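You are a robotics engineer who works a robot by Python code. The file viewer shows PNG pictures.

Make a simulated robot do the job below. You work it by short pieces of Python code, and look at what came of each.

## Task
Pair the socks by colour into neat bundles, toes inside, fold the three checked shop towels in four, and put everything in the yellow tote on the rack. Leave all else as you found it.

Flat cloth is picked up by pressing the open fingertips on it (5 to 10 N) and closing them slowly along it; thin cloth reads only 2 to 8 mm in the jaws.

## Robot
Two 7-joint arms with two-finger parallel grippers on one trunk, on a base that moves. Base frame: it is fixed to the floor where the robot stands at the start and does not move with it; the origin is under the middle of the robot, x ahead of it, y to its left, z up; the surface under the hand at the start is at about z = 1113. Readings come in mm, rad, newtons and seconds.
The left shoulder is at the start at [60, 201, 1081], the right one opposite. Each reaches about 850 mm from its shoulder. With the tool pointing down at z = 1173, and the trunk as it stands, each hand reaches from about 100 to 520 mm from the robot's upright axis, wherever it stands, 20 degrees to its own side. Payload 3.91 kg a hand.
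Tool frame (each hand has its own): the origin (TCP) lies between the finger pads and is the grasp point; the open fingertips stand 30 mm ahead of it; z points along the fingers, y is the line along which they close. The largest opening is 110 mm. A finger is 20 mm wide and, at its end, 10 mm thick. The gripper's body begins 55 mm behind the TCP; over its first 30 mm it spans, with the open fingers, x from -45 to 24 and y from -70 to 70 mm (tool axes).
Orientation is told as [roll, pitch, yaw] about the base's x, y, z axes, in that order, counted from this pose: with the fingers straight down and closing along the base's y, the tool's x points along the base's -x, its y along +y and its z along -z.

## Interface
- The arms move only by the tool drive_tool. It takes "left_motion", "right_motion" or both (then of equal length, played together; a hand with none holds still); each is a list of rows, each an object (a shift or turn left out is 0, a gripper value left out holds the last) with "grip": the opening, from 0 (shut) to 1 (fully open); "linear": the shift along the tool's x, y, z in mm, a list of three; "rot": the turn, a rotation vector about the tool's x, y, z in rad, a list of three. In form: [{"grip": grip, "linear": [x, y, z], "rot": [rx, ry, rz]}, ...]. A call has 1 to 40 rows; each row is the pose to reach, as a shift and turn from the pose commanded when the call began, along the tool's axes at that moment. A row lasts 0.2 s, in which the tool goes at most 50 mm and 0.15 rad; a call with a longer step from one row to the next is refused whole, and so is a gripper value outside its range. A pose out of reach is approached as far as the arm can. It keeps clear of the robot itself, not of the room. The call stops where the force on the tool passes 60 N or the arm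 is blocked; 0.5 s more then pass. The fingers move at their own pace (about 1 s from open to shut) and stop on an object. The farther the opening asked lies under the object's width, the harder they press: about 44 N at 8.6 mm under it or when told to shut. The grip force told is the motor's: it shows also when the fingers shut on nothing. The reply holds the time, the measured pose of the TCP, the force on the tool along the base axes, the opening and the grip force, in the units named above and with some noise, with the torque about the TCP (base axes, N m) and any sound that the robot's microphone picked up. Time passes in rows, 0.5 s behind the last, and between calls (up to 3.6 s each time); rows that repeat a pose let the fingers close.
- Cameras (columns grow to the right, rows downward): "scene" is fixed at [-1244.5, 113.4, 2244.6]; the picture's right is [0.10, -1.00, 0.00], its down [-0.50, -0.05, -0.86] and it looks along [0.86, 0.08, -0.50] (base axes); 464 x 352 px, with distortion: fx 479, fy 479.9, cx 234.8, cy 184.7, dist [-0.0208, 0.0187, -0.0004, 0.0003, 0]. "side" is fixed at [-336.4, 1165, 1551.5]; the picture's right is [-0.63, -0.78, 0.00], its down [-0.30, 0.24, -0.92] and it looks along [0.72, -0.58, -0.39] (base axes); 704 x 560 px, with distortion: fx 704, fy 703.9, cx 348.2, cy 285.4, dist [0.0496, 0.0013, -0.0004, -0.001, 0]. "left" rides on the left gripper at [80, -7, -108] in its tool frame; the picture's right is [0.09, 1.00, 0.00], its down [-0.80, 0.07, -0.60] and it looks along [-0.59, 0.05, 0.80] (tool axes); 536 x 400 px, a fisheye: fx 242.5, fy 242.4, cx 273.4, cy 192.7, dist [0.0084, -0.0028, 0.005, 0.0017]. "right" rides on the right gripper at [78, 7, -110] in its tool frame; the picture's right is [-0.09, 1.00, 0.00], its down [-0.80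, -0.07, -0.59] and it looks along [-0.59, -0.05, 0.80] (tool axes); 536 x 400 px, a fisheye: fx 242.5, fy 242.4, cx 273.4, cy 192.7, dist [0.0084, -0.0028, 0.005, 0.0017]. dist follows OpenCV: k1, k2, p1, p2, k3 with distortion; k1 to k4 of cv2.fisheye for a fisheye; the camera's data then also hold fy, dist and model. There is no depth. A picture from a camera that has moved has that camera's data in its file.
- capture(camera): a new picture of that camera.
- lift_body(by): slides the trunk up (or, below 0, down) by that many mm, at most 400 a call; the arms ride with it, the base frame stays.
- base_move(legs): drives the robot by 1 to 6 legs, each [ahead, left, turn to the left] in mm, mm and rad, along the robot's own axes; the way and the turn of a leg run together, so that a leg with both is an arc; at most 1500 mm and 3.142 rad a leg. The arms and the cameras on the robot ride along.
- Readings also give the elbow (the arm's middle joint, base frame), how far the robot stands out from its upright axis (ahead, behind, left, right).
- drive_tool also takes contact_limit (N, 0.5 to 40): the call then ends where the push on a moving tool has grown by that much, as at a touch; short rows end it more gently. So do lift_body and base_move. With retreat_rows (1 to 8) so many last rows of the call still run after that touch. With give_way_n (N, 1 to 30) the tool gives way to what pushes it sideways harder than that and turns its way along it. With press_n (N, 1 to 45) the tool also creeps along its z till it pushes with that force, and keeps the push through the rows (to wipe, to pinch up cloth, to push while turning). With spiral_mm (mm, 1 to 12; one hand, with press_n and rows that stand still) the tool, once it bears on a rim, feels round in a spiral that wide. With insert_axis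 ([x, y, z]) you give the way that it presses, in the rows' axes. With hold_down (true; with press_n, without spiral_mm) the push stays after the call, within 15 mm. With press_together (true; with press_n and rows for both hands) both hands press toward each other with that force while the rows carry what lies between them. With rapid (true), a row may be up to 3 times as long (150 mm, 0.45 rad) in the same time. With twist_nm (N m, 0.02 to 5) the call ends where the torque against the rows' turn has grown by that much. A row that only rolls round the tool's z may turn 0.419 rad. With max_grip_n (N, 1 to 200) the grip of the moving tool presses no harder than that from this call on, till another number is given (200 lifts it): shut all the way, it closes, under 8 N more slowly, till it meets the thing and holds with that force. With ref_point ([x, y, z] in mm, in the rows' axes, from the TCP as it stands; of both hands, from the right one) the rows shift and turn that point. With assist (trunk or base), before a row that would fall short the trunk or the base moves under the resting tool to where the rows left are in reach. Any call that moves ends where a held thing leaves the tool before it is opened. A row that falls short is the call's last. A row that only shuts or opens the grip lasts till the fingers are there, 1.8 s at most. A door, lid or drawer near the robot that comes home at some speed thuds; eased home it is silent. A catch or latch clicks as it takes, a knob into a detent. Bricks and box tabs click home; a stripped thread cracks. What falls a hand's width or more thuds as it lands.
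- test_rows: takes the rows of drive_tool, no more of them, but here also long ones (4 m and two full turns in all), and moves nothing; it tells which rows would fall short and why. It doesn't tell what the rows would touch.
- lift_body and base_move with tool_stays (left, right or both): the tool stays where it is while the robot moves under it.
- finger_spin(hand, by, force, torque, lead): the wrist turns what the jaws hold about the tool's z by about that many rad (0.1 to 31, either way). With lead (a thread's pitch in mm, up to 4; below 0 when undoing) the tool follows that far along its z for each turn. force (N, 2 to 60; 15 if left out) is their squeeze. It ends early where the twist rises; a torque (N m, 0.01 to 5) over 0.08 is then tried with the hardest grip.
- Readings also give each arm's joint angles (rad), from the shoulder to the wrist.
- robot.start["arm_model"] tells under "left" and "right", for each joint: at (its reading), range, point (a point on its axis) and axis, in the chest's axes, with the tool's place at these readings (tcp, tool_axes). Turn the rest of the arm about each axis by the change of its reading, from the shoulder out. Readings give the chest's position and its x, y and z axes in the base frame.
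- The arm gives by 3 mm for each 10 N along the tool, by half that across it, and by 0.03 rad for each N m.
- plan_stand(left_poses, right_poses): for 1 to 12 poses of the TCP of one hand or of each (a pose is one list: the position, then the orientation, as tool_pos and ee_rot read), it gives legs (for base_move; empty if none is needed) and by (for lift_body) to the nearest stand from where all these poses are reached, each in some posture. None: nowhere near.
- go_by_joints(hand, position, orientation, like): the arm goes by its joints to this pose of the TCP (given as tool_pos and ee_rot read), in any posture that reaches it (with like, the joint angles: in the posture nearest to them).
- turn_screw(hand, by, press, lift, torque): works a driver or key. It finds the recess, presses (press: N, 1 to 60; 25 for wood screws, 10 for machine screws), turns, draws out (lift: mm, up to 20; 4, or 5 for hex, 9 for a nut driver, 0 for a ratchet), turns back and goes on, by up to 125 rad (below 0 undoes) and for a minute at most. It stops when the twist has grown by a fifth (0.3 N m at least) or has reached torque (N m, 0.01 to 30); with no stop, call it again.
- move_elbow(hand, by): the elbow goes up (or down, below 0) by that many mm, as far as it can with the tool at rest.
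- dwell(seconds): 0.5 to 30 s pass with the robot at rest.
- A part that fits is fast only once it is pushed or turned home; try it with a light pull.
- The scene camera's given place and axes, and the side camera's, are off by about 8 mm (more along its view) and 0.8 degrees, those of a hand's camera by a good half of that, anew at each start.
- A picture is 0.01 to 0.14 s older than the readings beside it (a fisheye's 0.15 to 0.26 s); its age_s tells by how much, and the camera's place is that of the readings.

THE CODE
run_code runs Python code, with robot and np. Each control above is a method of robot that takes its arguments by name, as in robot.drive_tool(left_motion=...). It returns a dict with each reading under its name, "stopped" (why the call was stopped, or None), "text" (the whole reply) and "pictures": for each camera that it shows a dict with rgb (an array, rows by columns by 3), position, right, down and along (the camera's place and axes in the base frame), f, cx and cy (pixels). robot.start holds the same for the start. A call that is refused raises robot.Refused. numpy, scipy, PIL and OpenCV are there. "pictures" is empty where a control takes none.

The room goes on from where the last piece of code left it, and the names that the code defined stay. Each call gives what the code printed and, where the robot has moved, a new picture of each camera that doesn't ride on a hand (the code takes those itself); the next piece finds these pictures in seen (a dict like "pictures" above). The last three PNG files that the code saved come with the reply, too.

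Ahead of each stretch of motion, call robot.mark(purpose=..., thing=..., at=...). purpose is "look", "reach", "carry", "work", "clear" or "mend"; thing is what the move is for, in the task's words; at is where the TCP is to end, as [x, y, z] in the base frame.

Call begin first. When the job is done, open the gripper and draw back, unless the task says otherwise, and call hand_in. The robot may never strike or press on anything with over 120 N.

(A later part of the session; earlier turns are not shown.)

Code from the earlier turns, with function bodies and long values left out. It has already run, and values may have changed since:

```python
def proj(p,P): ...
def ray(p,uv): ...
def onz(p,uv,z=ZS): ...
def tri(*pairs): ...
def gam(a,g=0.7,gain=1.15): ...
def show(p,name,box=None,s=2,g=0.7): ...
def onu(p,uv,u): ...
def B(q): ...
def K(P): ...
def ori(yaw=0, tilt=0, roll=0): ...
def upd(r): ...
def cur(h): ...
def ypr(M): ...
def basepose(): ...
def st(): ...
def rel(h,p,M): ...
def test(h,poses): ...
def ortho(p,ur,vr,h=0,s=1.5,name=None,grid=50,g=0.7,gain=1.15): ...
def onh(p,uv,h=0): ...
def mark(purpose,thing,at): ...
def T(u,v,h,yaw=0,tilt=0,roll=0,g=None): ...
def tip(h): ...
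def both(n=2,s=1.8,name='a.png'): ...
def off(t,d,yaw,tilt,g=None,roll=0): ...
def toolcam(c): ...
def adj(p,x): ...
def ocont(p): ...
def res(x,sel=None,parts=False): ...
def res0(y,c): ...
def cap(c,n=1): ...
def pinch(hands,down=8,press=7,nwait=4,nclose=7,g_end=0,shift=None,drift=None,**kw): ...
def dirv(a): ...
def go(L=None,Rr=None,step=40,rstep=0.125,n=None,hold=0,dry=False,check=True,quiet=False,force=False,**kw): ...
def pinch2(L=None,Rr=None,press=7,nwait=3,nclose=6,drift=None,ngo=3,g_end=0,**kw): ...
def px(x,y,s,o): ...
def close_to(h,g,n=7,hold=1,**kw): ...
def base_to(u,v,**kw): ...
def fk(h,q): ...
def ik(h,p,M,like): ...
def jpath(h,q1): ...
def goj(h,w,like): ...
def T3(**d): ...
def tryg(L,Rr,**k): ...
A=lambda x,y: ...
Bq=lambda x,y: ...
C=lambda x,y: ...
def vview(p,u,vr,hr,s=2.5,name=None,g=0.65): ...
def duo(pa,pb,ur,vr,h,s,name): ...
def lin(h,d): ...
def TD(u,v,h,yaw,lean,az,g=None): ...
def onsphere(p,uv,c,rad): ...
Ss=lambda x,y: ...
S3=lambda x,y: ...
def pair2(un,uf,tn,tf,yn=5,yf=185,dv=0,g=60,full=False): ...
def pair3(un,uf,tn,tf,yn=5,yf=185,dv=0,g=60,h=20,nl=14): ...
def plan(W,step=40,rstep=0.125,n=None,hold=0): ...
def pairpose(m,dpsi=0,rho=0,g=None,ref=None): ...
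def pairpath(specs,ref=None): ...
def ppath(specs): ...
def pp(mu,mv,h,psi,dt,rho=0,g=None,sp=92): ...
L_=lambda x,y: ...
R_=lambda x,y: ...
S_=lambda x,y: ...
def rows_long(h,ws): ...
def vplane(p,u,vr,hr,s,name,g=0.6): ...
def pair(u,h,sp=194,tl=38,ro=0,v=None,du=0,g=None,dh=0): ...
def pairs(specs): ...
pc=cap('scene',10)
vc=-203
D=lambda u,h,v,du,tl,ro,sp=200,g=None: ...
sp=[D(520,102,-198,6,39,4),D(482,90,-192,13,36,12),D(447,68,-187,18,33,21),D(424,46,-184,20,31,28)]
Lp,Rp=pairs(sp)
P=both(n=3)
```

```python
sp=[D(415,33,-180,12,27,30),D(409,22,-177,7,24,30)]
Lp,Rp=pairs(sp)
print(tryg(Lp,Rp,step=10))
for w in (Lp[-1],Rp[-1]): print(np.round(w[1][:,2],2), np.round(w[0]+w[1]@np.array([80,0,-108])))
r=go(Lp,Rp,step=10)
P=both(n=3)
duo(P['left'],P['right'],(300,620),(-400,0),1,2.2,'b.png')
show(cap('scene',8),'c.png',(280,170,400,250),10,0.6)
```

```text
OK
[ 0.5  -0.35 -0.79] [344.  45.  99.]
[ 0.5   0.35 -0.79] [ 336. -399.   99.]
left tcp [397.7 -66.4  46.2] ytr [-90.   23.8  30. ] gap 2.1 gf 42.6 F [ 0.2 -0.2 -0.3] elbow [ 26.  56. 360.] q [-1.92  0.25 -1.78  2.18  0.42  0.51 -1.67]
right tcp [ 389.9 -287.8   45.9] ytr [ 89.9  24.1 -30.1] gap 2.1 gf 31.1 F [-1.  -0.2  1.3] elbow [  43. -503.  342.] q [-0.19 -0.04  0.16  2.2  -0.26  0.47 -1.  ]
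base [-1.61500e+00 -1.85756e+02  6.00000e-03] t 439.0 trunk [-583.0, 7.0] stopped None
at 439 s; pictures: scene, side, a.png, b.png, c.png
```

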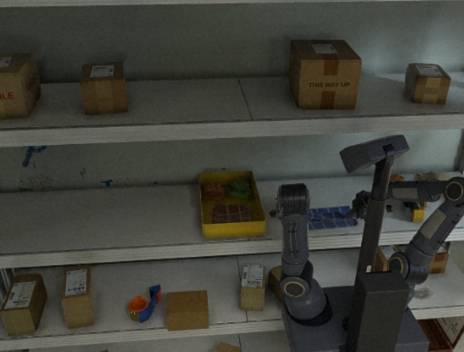

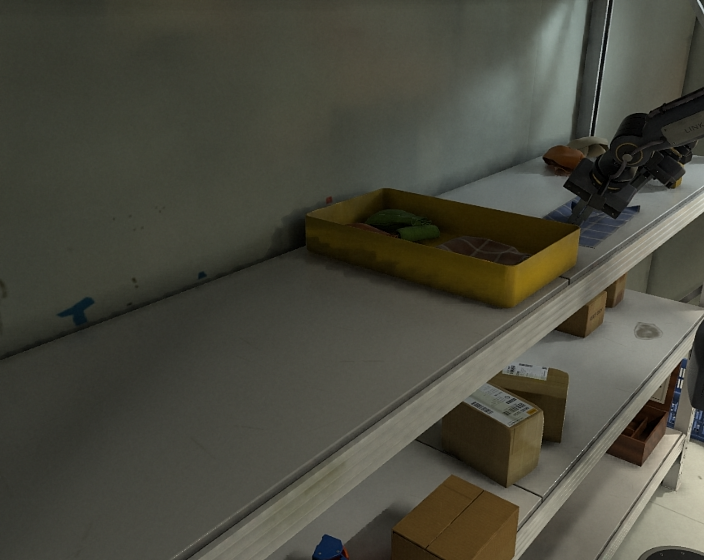

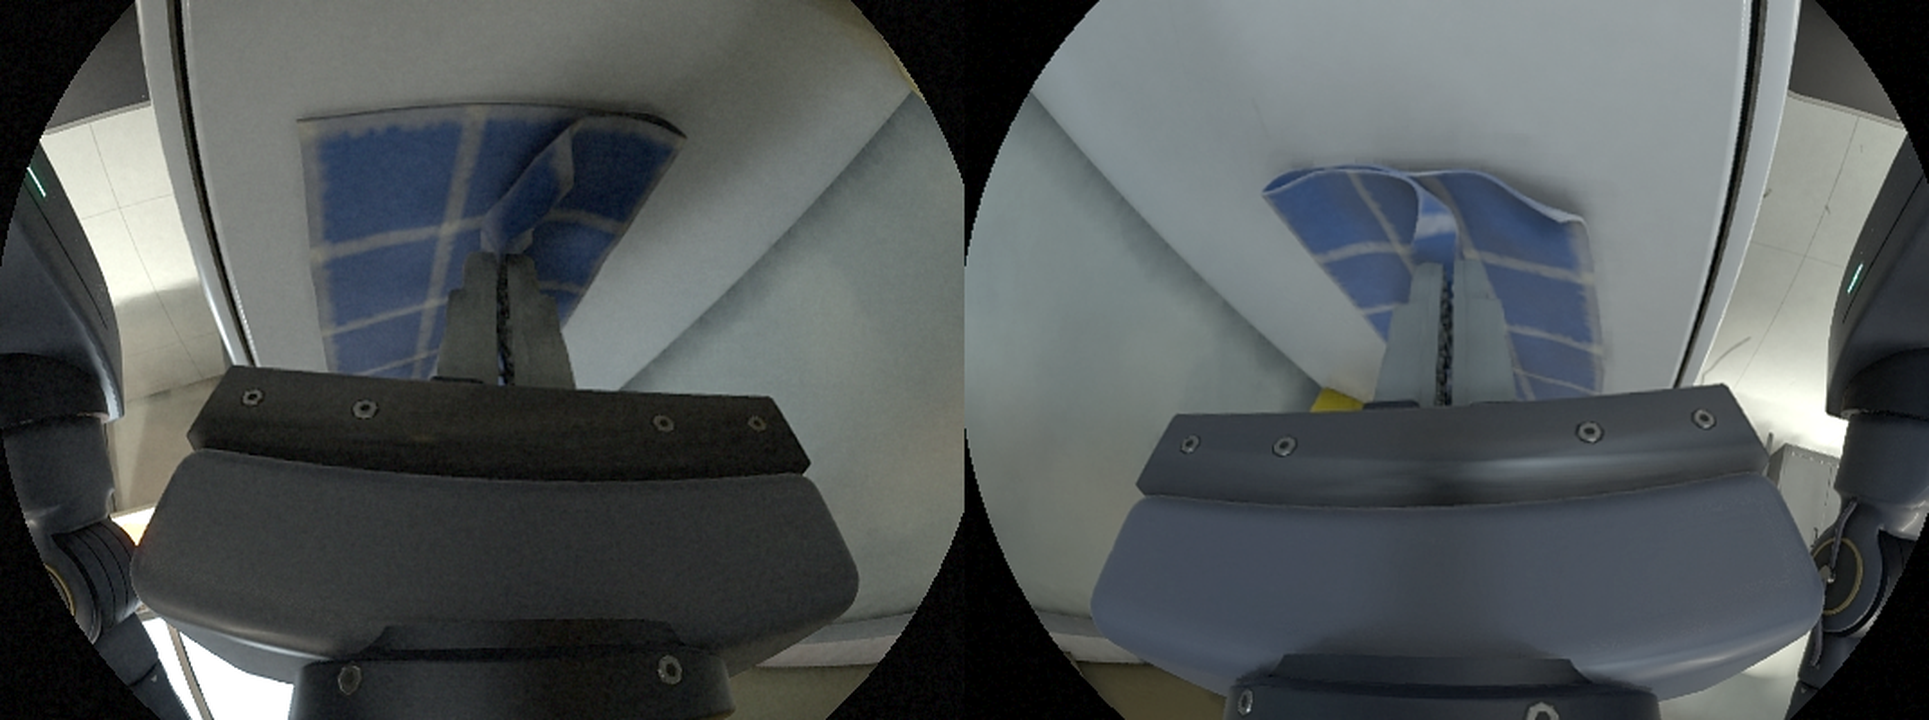

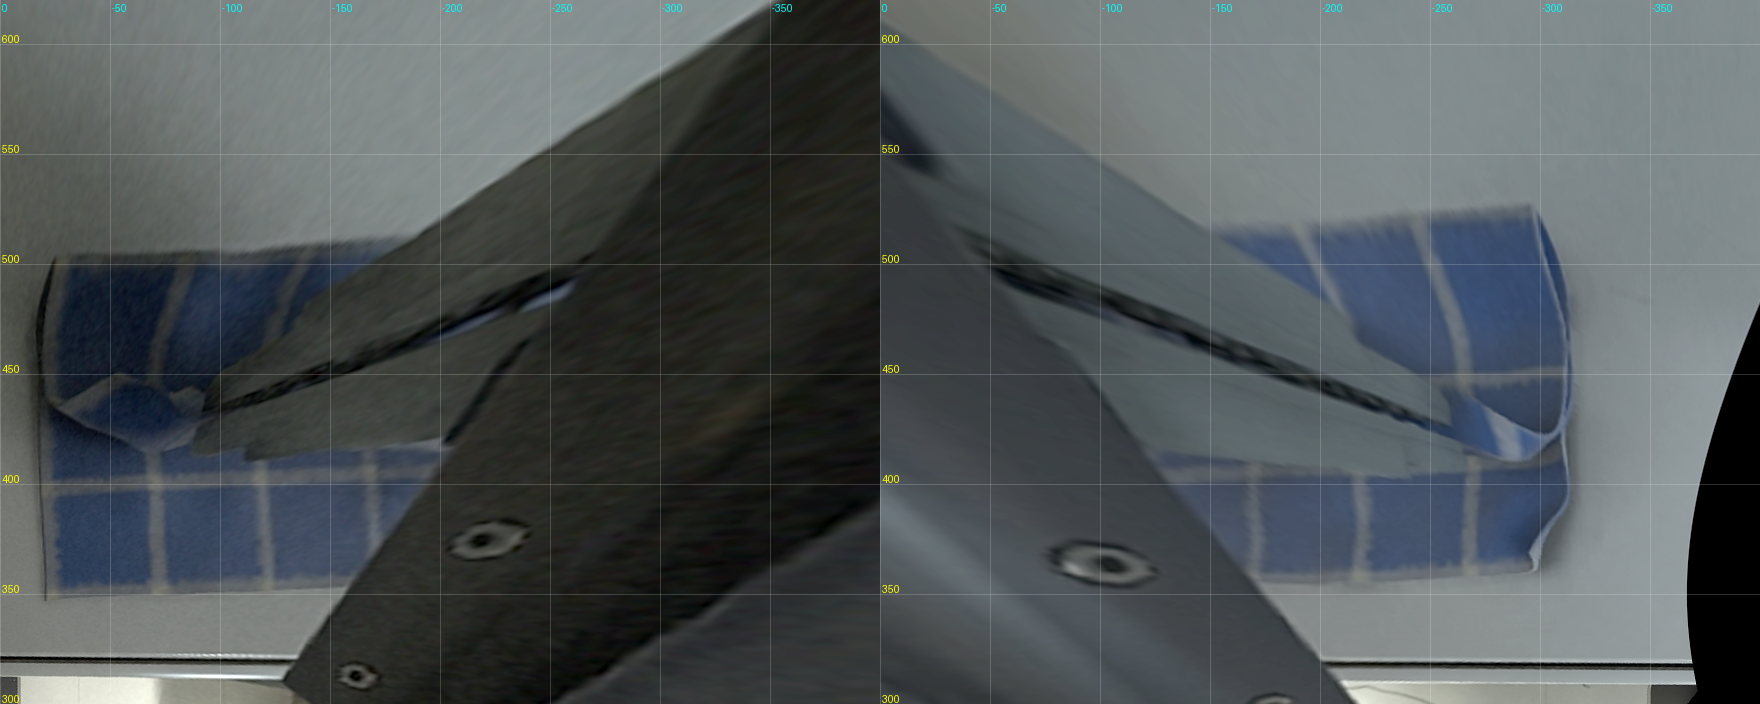

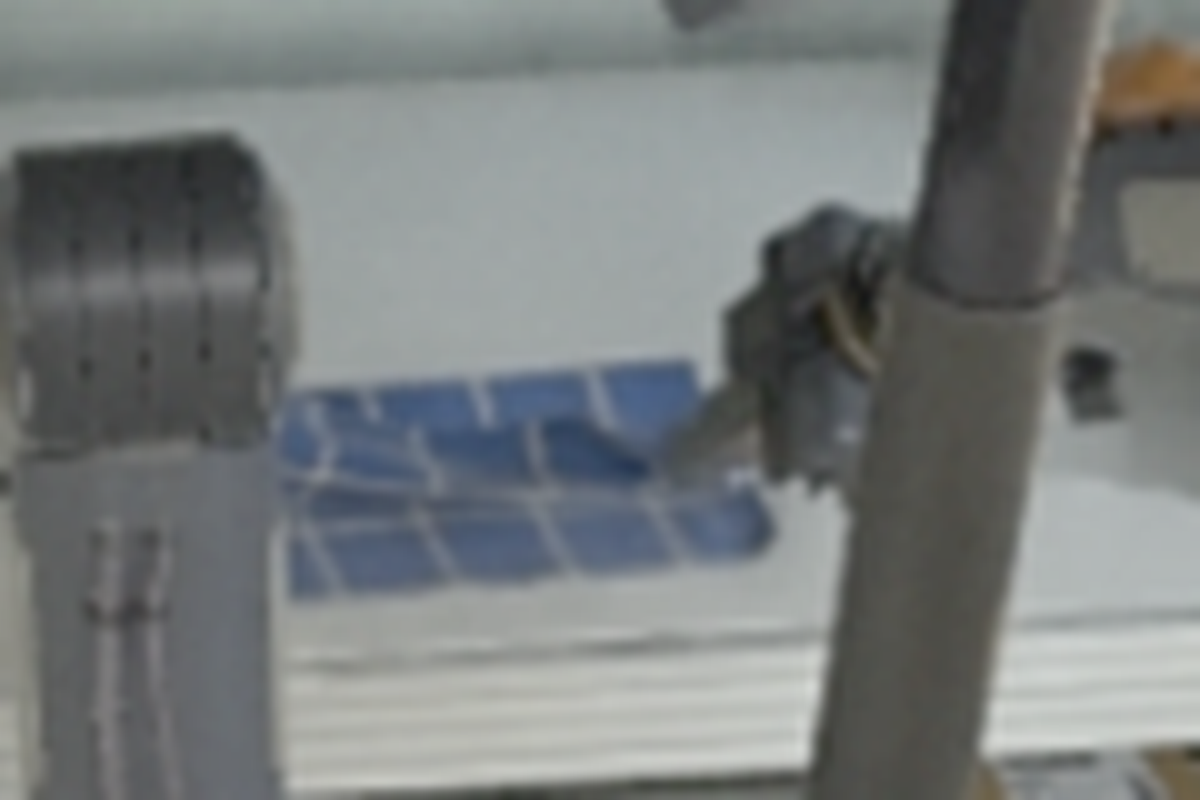

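```python
pl=cap('left',8); pr=cap('right',8); pc=cap('scene',12)
show(pl,'a.png',(150,40,400,215),5,0.55)
show(pr,'b.png',(150,70,380,225),5,0.7)
ortho(pc,(310,560),(-360,0),h=0,s=3,name='c.png')
```

```text
at 439 s; pictures: a.png, b.png, c.png
```

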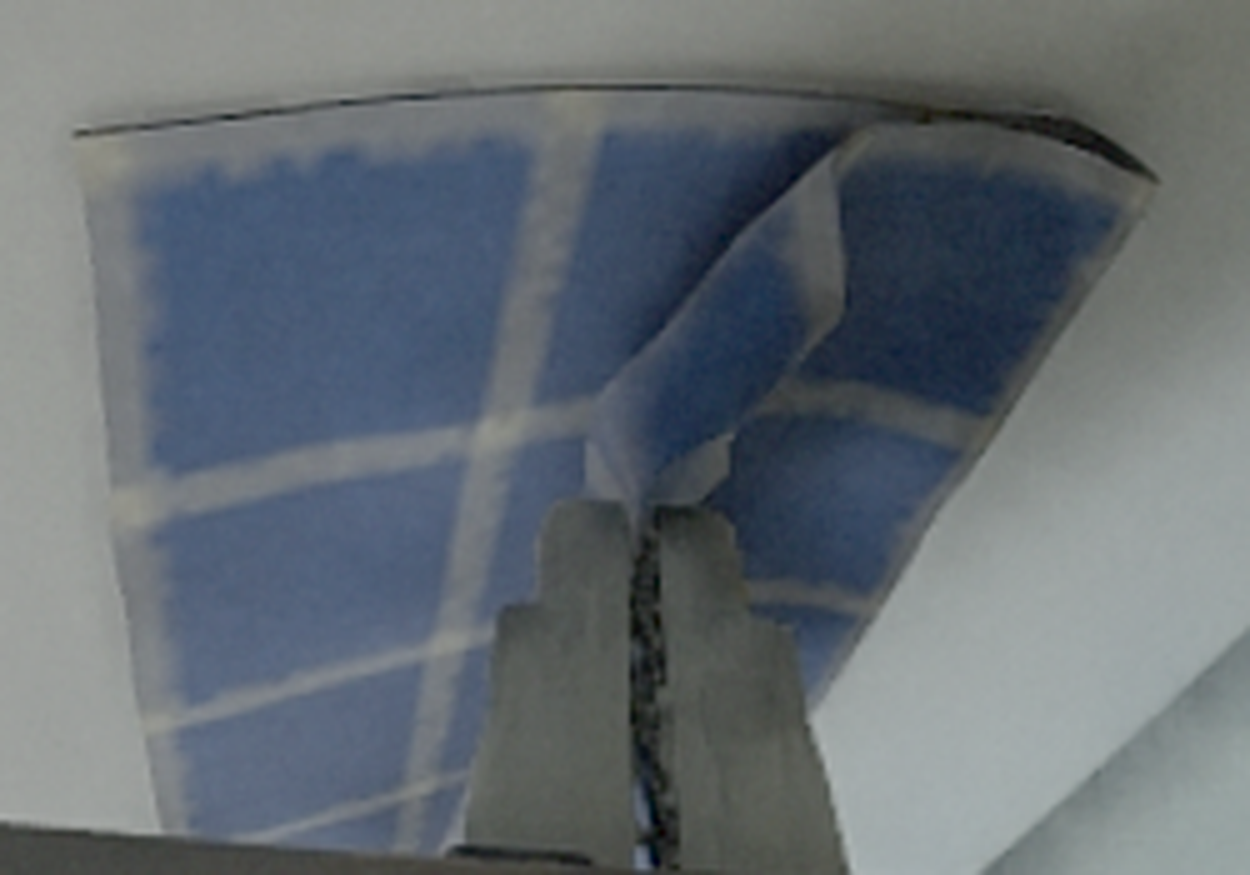

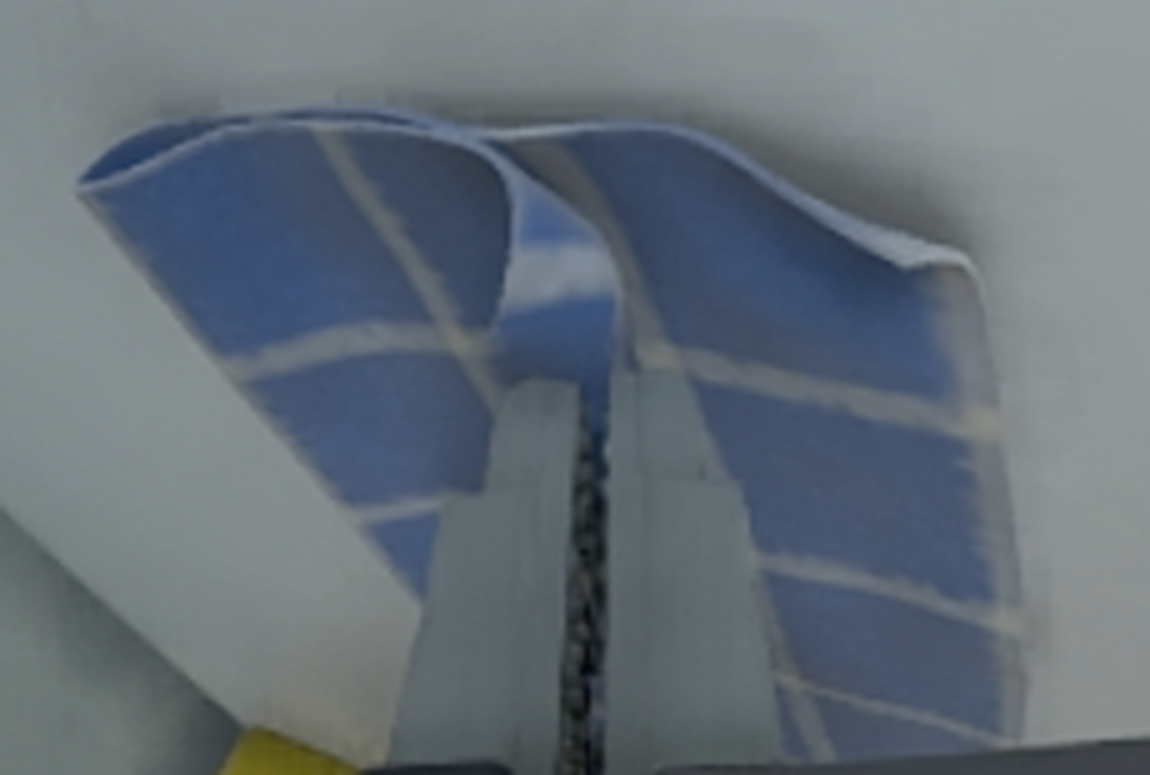

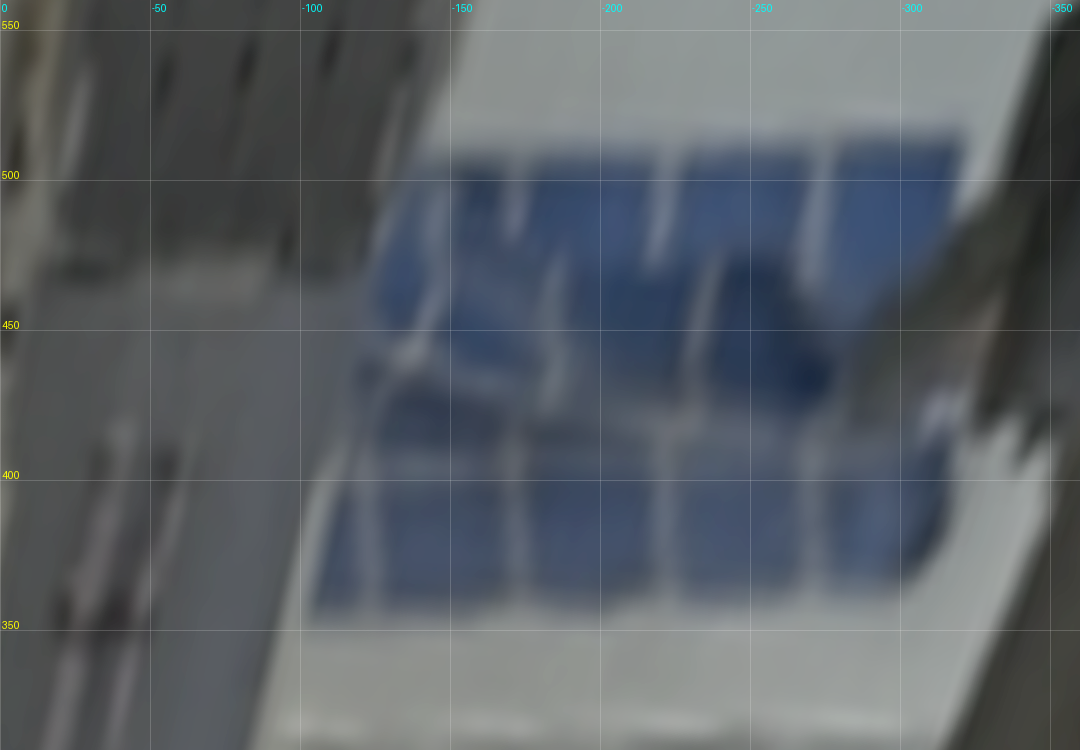

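```python
mark('clear','blue checked towel',(360,-177,120))
sp=[D(409,23,-177,7,24,30,200,14),D(408,26,-177,7,24,30,200,30),D(402,31,-177,7,24,30,204,44),D(388,44,-177,7,22,30,214,48),D(372,66,-177,4,18,26,222,50),D(372,95,-177,0,12,18,222,54)]
Lp,Rp=pairs(sp)
print(tryg(Lp,Rp,step=10))
for w in Lp: print(np.round(w[0]+w[1]@np.array([80,0,-108])))
r=go(Lp,Rp,step=10)
P=both(n=3)
duo(P['left'],P['right'],(300,620),(-400,0),3,2.2,'b.png')
```

```text
OK
[344.  45. 100.]
[342.  45. 103.]
[336.  47. 108.]
[322.  49. 125.]
[314.  48. 159.]
[329.  40. 207.]
left tcp [362.4 -59.4 123.1] ytr [-90.   12.3  18. ] gap 52.8 gf 0.1 F [0.1 0.3 0.1] elbow [-11. -43. 352.] q [-1.94  0.56 -1.95  1.9   0.43  1.16 -1.69]
right tcp [ 363.2 -293.8  123.9] ytr [ 89.8  11.8 -17.9] gap 56.4 gf 0.1 F [-1.  -0.6  1.4] elbow [  40. -504.  341.] q [-0.25 -0.05  0.28  1.89 -0.3   1.12 -0.95]
base [-1.61500e+00 -1.85756e+02  6.00000e-03] t 442.5 trunk [-583.0, 7.0] stopped None
at 443 s; pictures: scene, side, a.png, b.png
```

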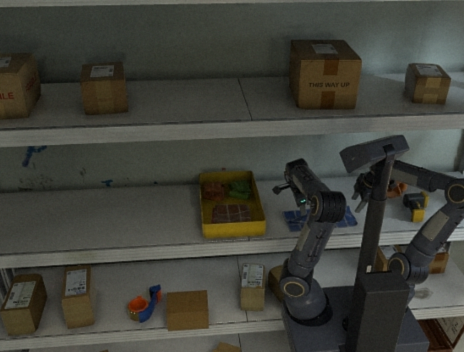

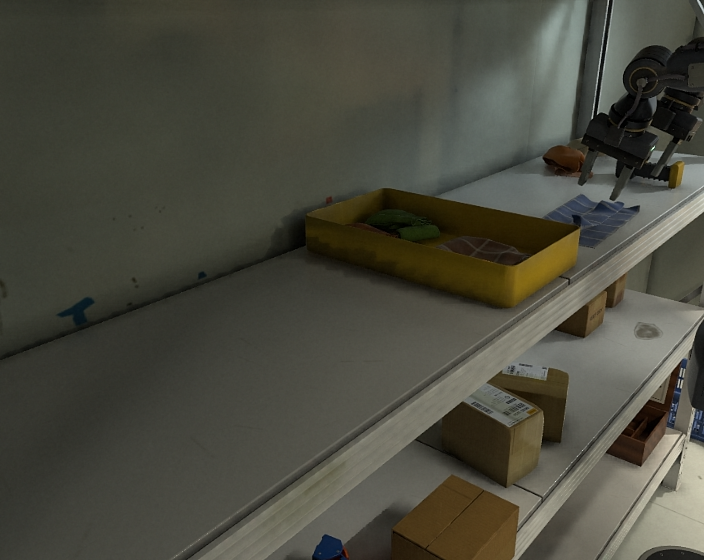

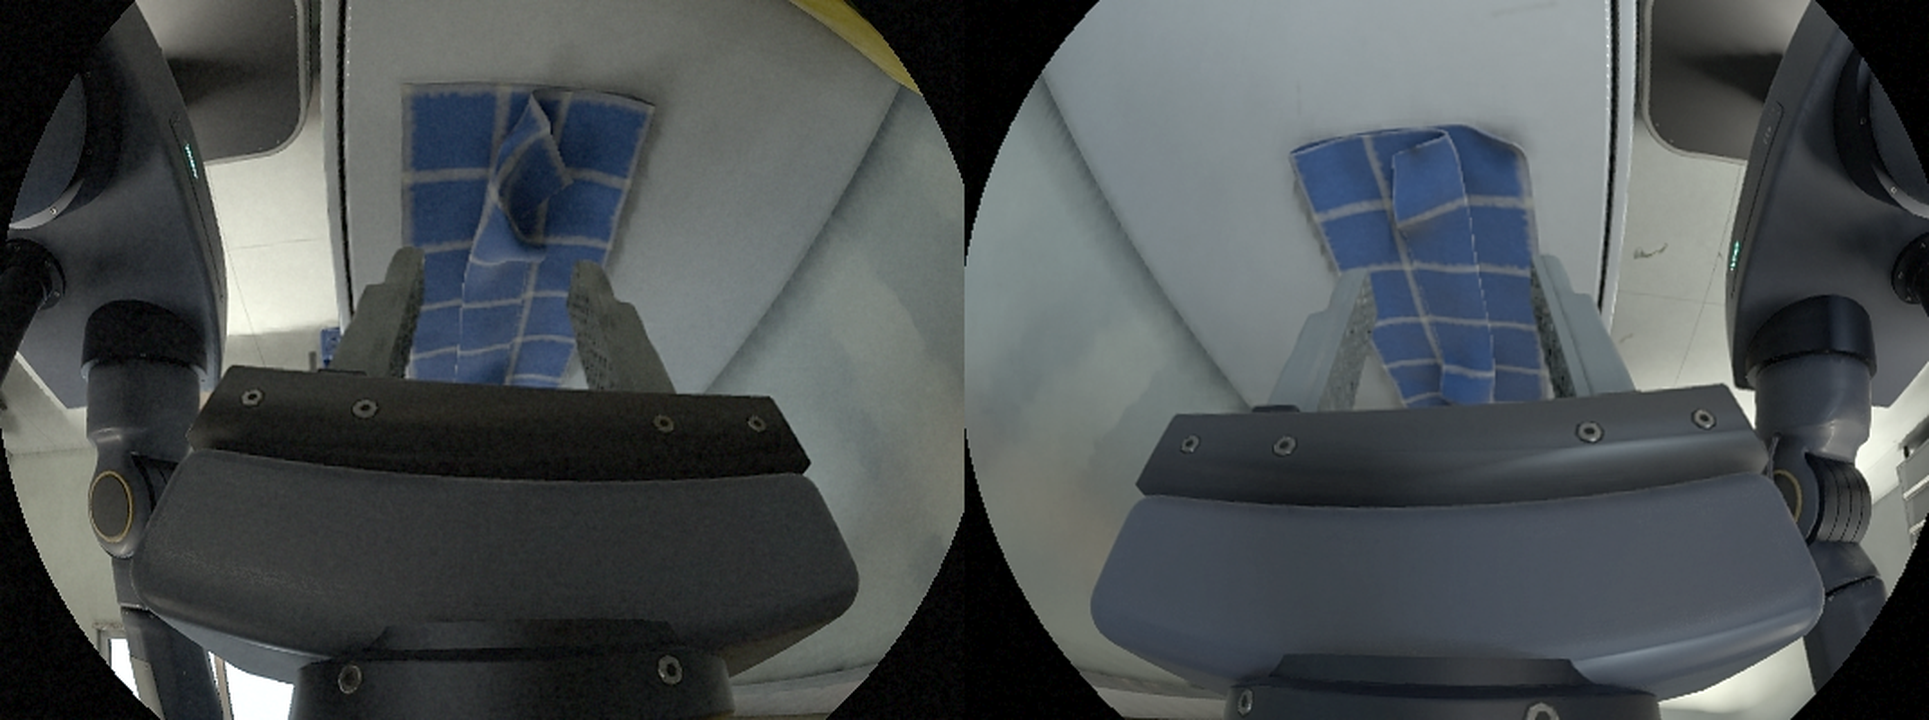

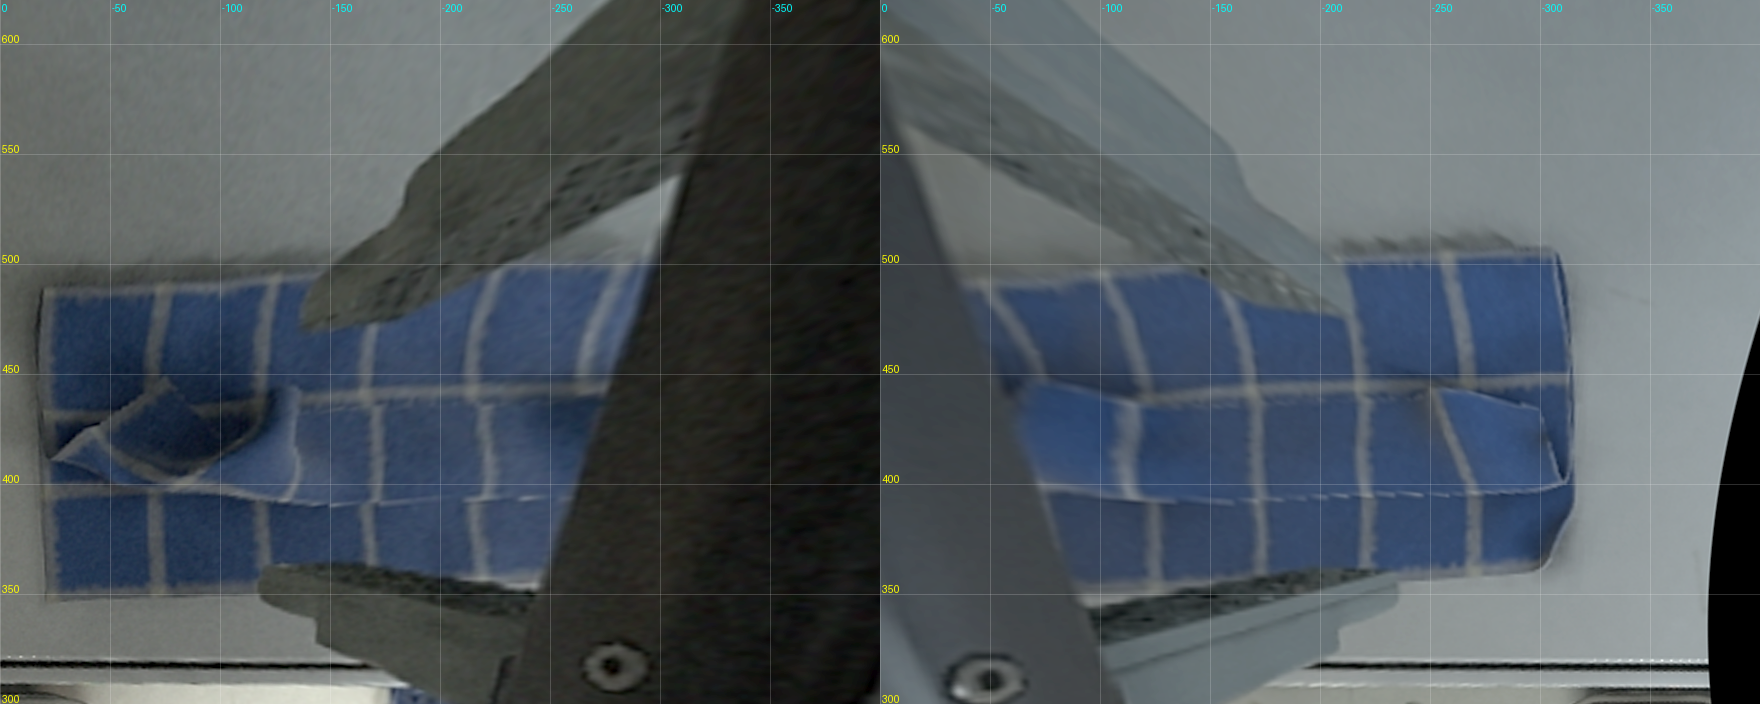

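```python
pl=cap('left',8); pr=cap('right',8); ps=cap('side',12); pc=cap('scene',12)
show(pl,'a.png',(215,35,375,220),6,0.55)
show(pr,'b.png',(170,60,330,230),6,0.7)
show(ps,'c.png',(535,180,650,255),11,0.6)
```

```text
at 443 s; pictures: a.png, b.png, c.png
```

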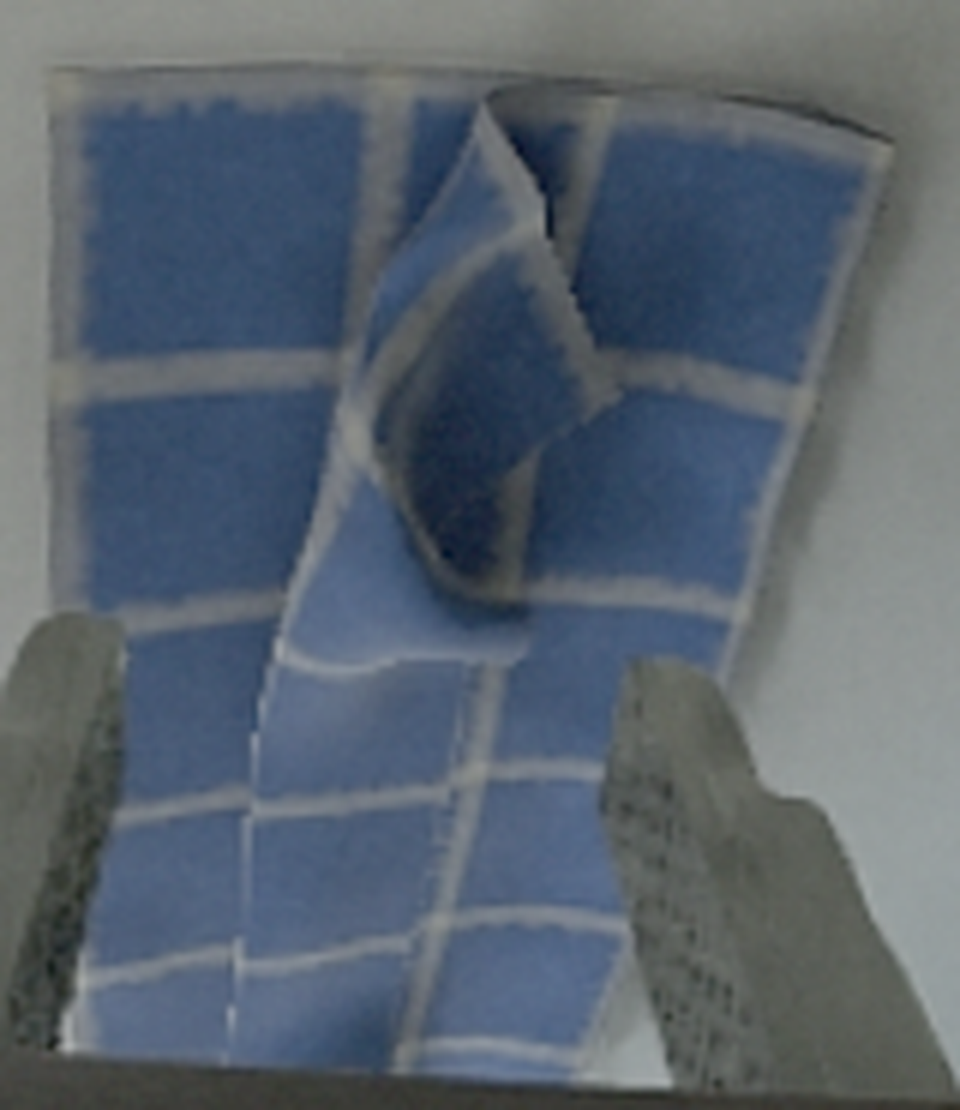

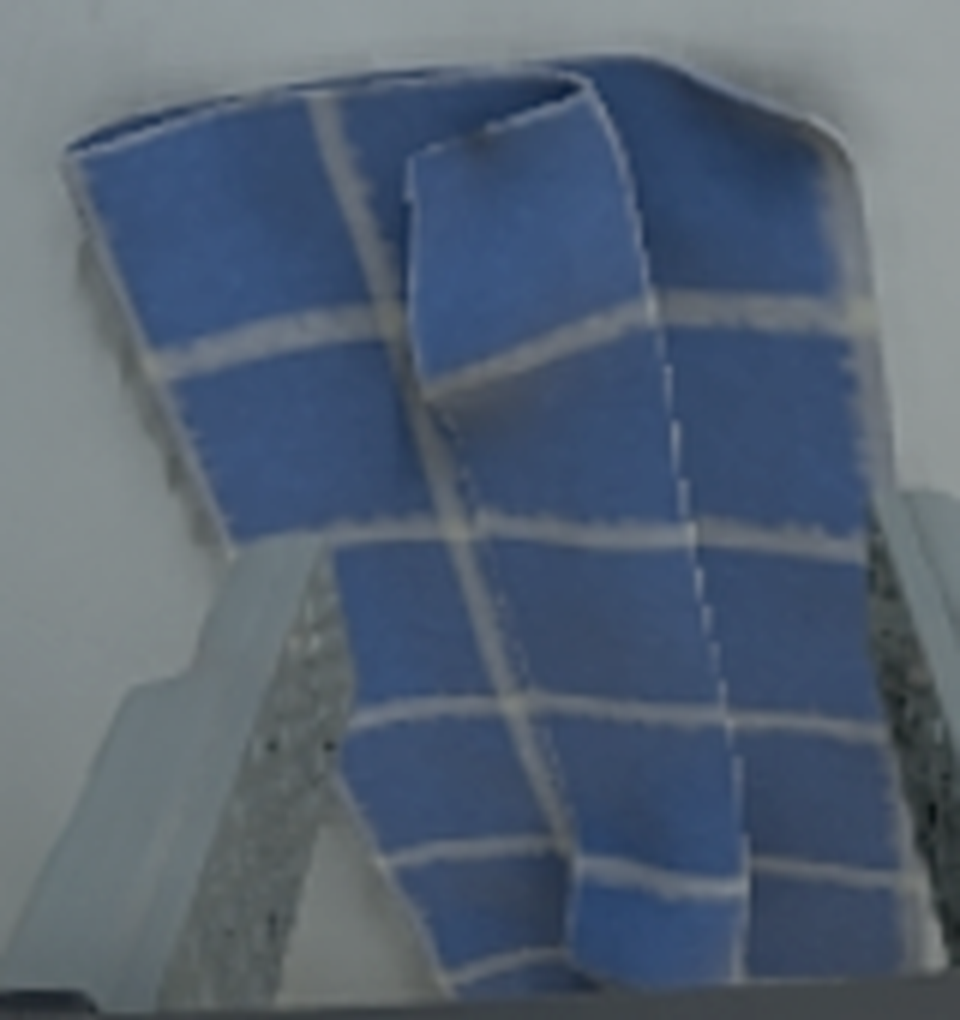

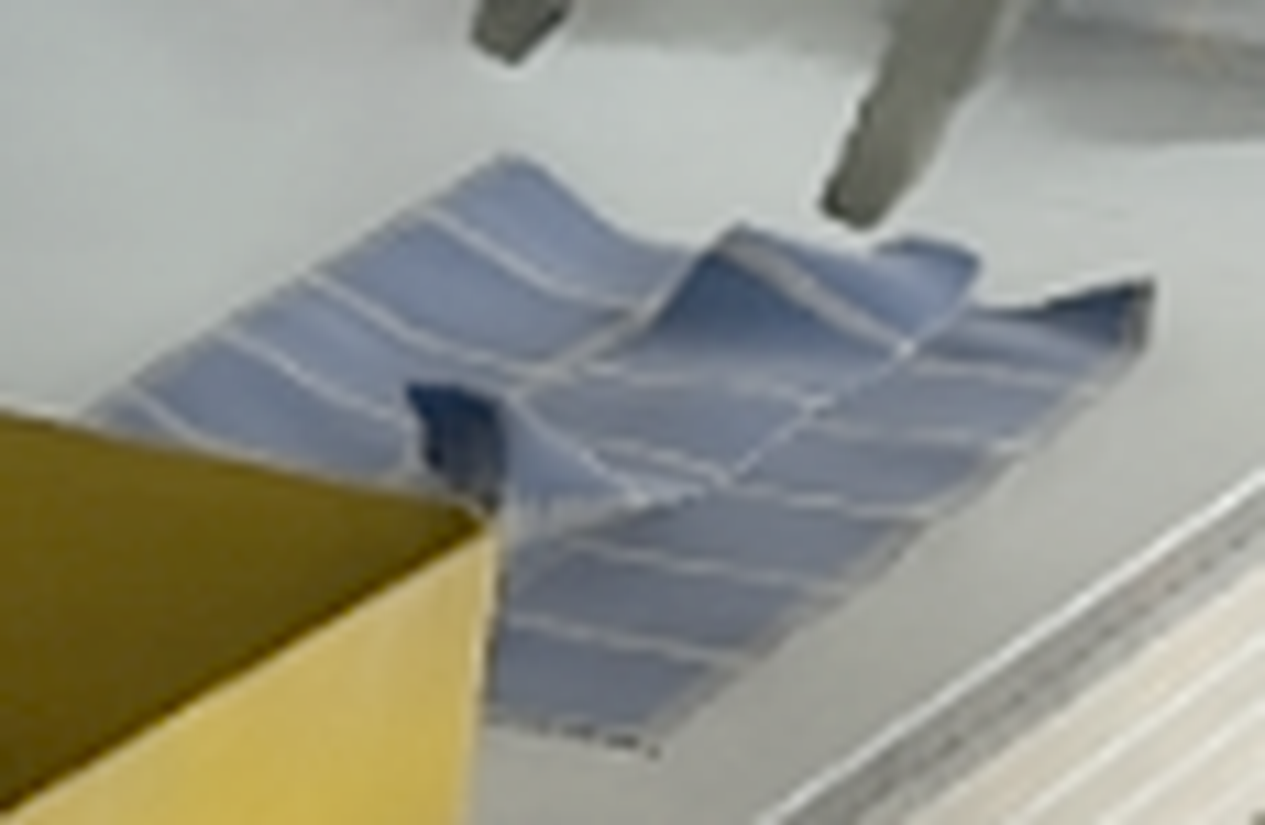

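```python
L_=lambda x,y:(pl,px(x,y,6,(215,35))); R_=lambda x,y:(pr,px(x,y,6,(170,60))); S_=lambda x,y:(ps,px(x,y,11,(535,180)))
o=T3(h2=[L_(525,652),R_(575,863)],f2=[L_(280,655),R_(745,888)],h3=[L_(455,793),R_(520,703)],f3=[L_(252,812),R_(728,718)],h4=[L_(412,943),R_(472,520)],f4=[L_(238,965),R_(693,535)],
 h5=[R_(428,392),S_(735,235)],f5=[R_(652,308),S_(905,348)],f3s=[R_(728,718),S_(725,480)],f4s=[R_(693,535),S_(815,405)],h2s=[L_(525,652),S_(490,385)],h15=[R_(570,955),S_(410,388)],
 lowR=[R_(815,128),S_(1150,283)],foldR=[R_(585,85),S_(975,260)],farR=[R_(68,155),S_(510,158)],cR=[R_(412,160),S_(868,255)])
for nm,c in (('cornerL',L_(620,395)),('s1hem',L_(495,590)),('sideS1',L_(535,230)),('foldL',L_(485,100)),('x11',L_(352,430)),('mid',L_(512,475)),('cR',R_(412,160))):
    print(nm,[np.round(onh(*c,h=h)[0]) for h in (4,12,20,30)])
show(pc,'a.png',(275,195,375,240),13,0.6)
```

```text
h2 [ 435. -125.   12.] [2.9 2.9]
f2 [ 391. -124.   11.] [0.3 0.3]
h3 [ 438. -171.    4.] [1.4 1.4]
f3 [ 393. -172.    3.] [0.2 0.2]
h4 [ 438. -222.    3.] [1.5 1.5]
f4 [ 394. -221.    3.] [0.4 0.4]
h5 [ 431. -265.   23.] [0.1 0.1]
f5 [ 396. -271.    5.] [1. 1.]
f3s [ 393. -172.    4.] [0.7 0.7]
f4s [ 395. -222.    5.] [1.2 1.2]
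h2s [ 420. -107.   35.] [4.8 4.8]
h15 [ 431. -111.   29.] [0.2 0.2]
lowR [ 364. -308.   16.] [1.2 1.2]
foldR [ 399. -314.   12.] [1.4 1.4]
farR [ 494. -312.   17.] [0.9 0.9]
cR [ 422. -306.   15.] [4.6 4.6]
cornerL [array([448., -74.,   4.]), array([443., -70.,  12.]), array([438., -65.,  20.]), array([432., -60.,  30.])]
s1hem [array([ 434., -117.,    4.]), array([ 429., -111.,   12.]), array([ 425., -105.,   20.]), array([419., -98.,  30.])]
sideS1 [array([424., -44.,   4.]), array([420., -40.,  12.]), array([416., -37.,  20.]), array([411., -34.,  30.])]
foldL [array([411., -22.,   4.]), array([408., -20.,  12.]), array([404., -18.,  20.]), array([400., -15.,  30.])]
x11 [array([400., -82.,   4.]), array([396., -77.,  12.]), array([393., -73.,  20.]), array([389., -67.,  30.])]
mid [array([431., -91.,   4.]), array([427., -86.,  12.]), array([422., -81.,  20.]), array([417., -75.,  30.])]
cR [array([ 433., -299.,    4.]), array([ 429., -303.,   12.]), array([ 425., -306.,   20.]), array([ 419., -311.,   30.])]
at 443 s; pictures: a.png
```

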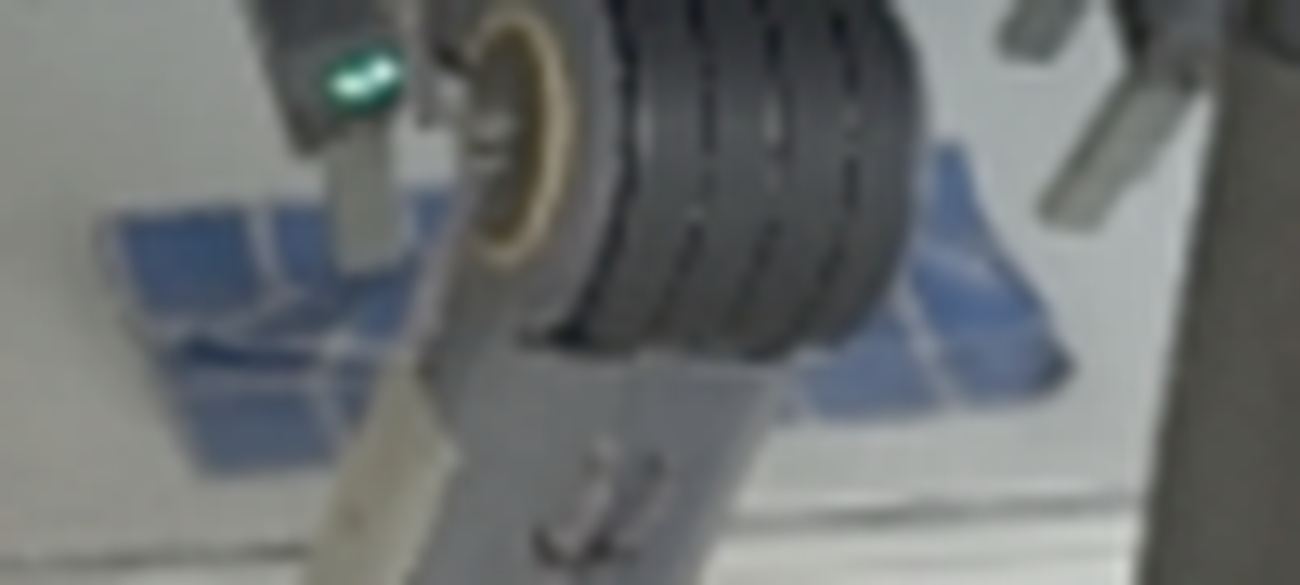

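```python
Ra=[T(420,-272,80,90,4,10,30),T(448,-266,45,90,0,36,24),T(440,-265,26,90,0,40,24)]
Rb=[T(425,-265,20,90,0,40,24),T(408,-265,19,90,0,40,24)]
Rc=[T(416,-265,14,90,0,40,0),T(412,-266,24,90,0,25,0),T(398,-268,31,90,0,0,0),T(380,-270,28,90,0,-20,0),T(368,-270,16,90,0,-32,0)]
print(np.round(Ra[-1][1],2))
print(robot.test_rows(right_motion=rows_long('right',Ra+Rb+Rc))['text'])
La=[T(400,-75,85,-90,16,10,20),T(430,-85,70,-90,20,0,0)]
print(tryg(La,Ra))
```

```text
[[-0.   -0.77 -0.64]
 [-1.    0.    0.  ]
 [-0.    0.64 -0.77]]
right hand would fall short: row 2, 3 (row 2: joint 6 at its end (1 is at the shoulder); short by 6.0 mm and 0.052 rad; another posture of the arm reaches the last pose; with assist the robot looks for a place from which the rows are in reach)
right hand would fall short: row 10, 11 (row 10: joint 6 at its end (1 is at the shoulder); short by 16.0 mm and 0.087 rad; no cle
at 443 s; pictures: scene, side
```

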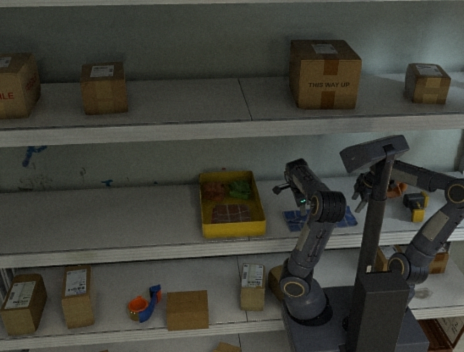

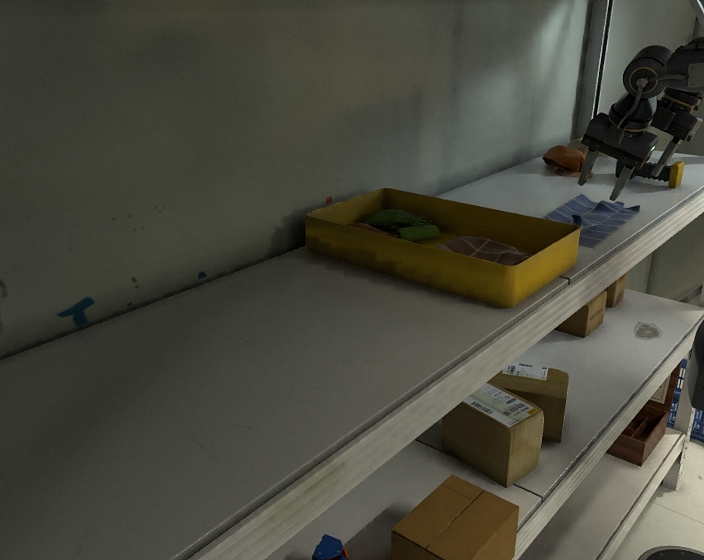

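```python
for al in (36,34,32):
    Ra=[T(420,-272,80,90,4,8,30),T(446,-266,44,90,0,al-8,24),T(441,-265,25,90,0,al-2,24)]
    Rb=[T(425,-265,18,90,0,al,24),T(409,-265,19,90,0,al,24)]
    print(al,tryg(La,Ra),'|',tryg(None,Ra+Rb))
print(robot.start['arm_model']['right'] if False else [ (j['range']) for j in robot.start['arm_model']['right']['joints']] if 'joints' in robot.start['arm_model']['right'] else robot.start['arm_model']['right'].keys())
```

```text
36 OK | OK
34 OK | OK
32 OK | OK
dict_keys(['at', 'range', 'point', 'axis', 'slides', 'tcp', 'tool_axes'])
at 443 s; pictures: scene, side
```

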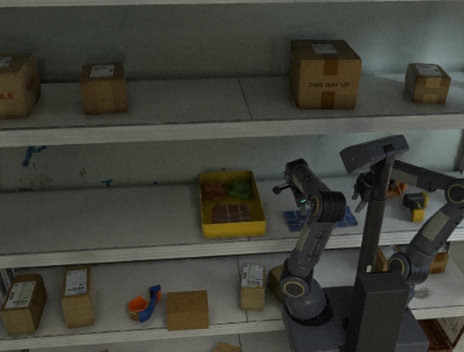

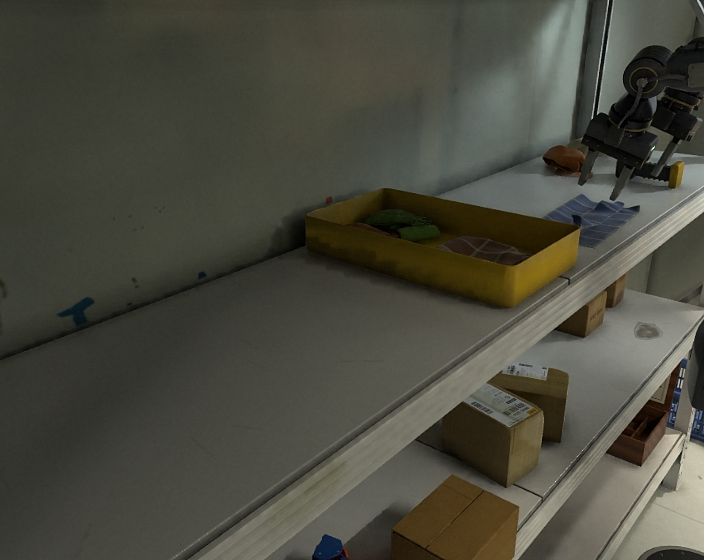

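```python
al=36
Ra=[T(420,-272,80,90,4,8,30),T(446,-266,46,90,0,al-8,26),T(441,-265,26,90,0,al-2,26)]
La=[T(400,-68,88,-90,12,8,36),T(435,-75,62,-90,10,0,26)]
mark('mend','blue checked towel',(427,-265,42))
r=go(La,Ra,step=25)
pl0=pl
P=both(n=6); pl=P['left']; pr=P['right']
show(pl,'b.png',(190,40,360,220),6,0.55)
show(pr,'c.png',(190,60,370,220),6,0.65)
```

```text
left tcp [435.8 -70.   91.5] ytr [-89.9   9.8  -0.1] gap 26.0 gf 0.0 F [0.  0.2 0. ] elbow [127. -71. 344.] q [-1.21  0.65 -1.35  1.54  0.46  1.44 -1.71]
right tcp [ 458.2 -264.5   50.4] ytr [90.1 -0.  33.7] gap 26.5 gf 0.1 F [-0.9 -0.6  1.8] elbow [ 297. -411.  261.] q [-0.22  0.82  0.22  1.05 -0.2   1.96 -1.04]
base [-1.61500e+00 -1.85756e+02  6.00000e-03] t 445.6 trunk [-583.0, 7.0] stopped None
at 446 s; pictures: scene, side, a.png, b.png, c.png
```

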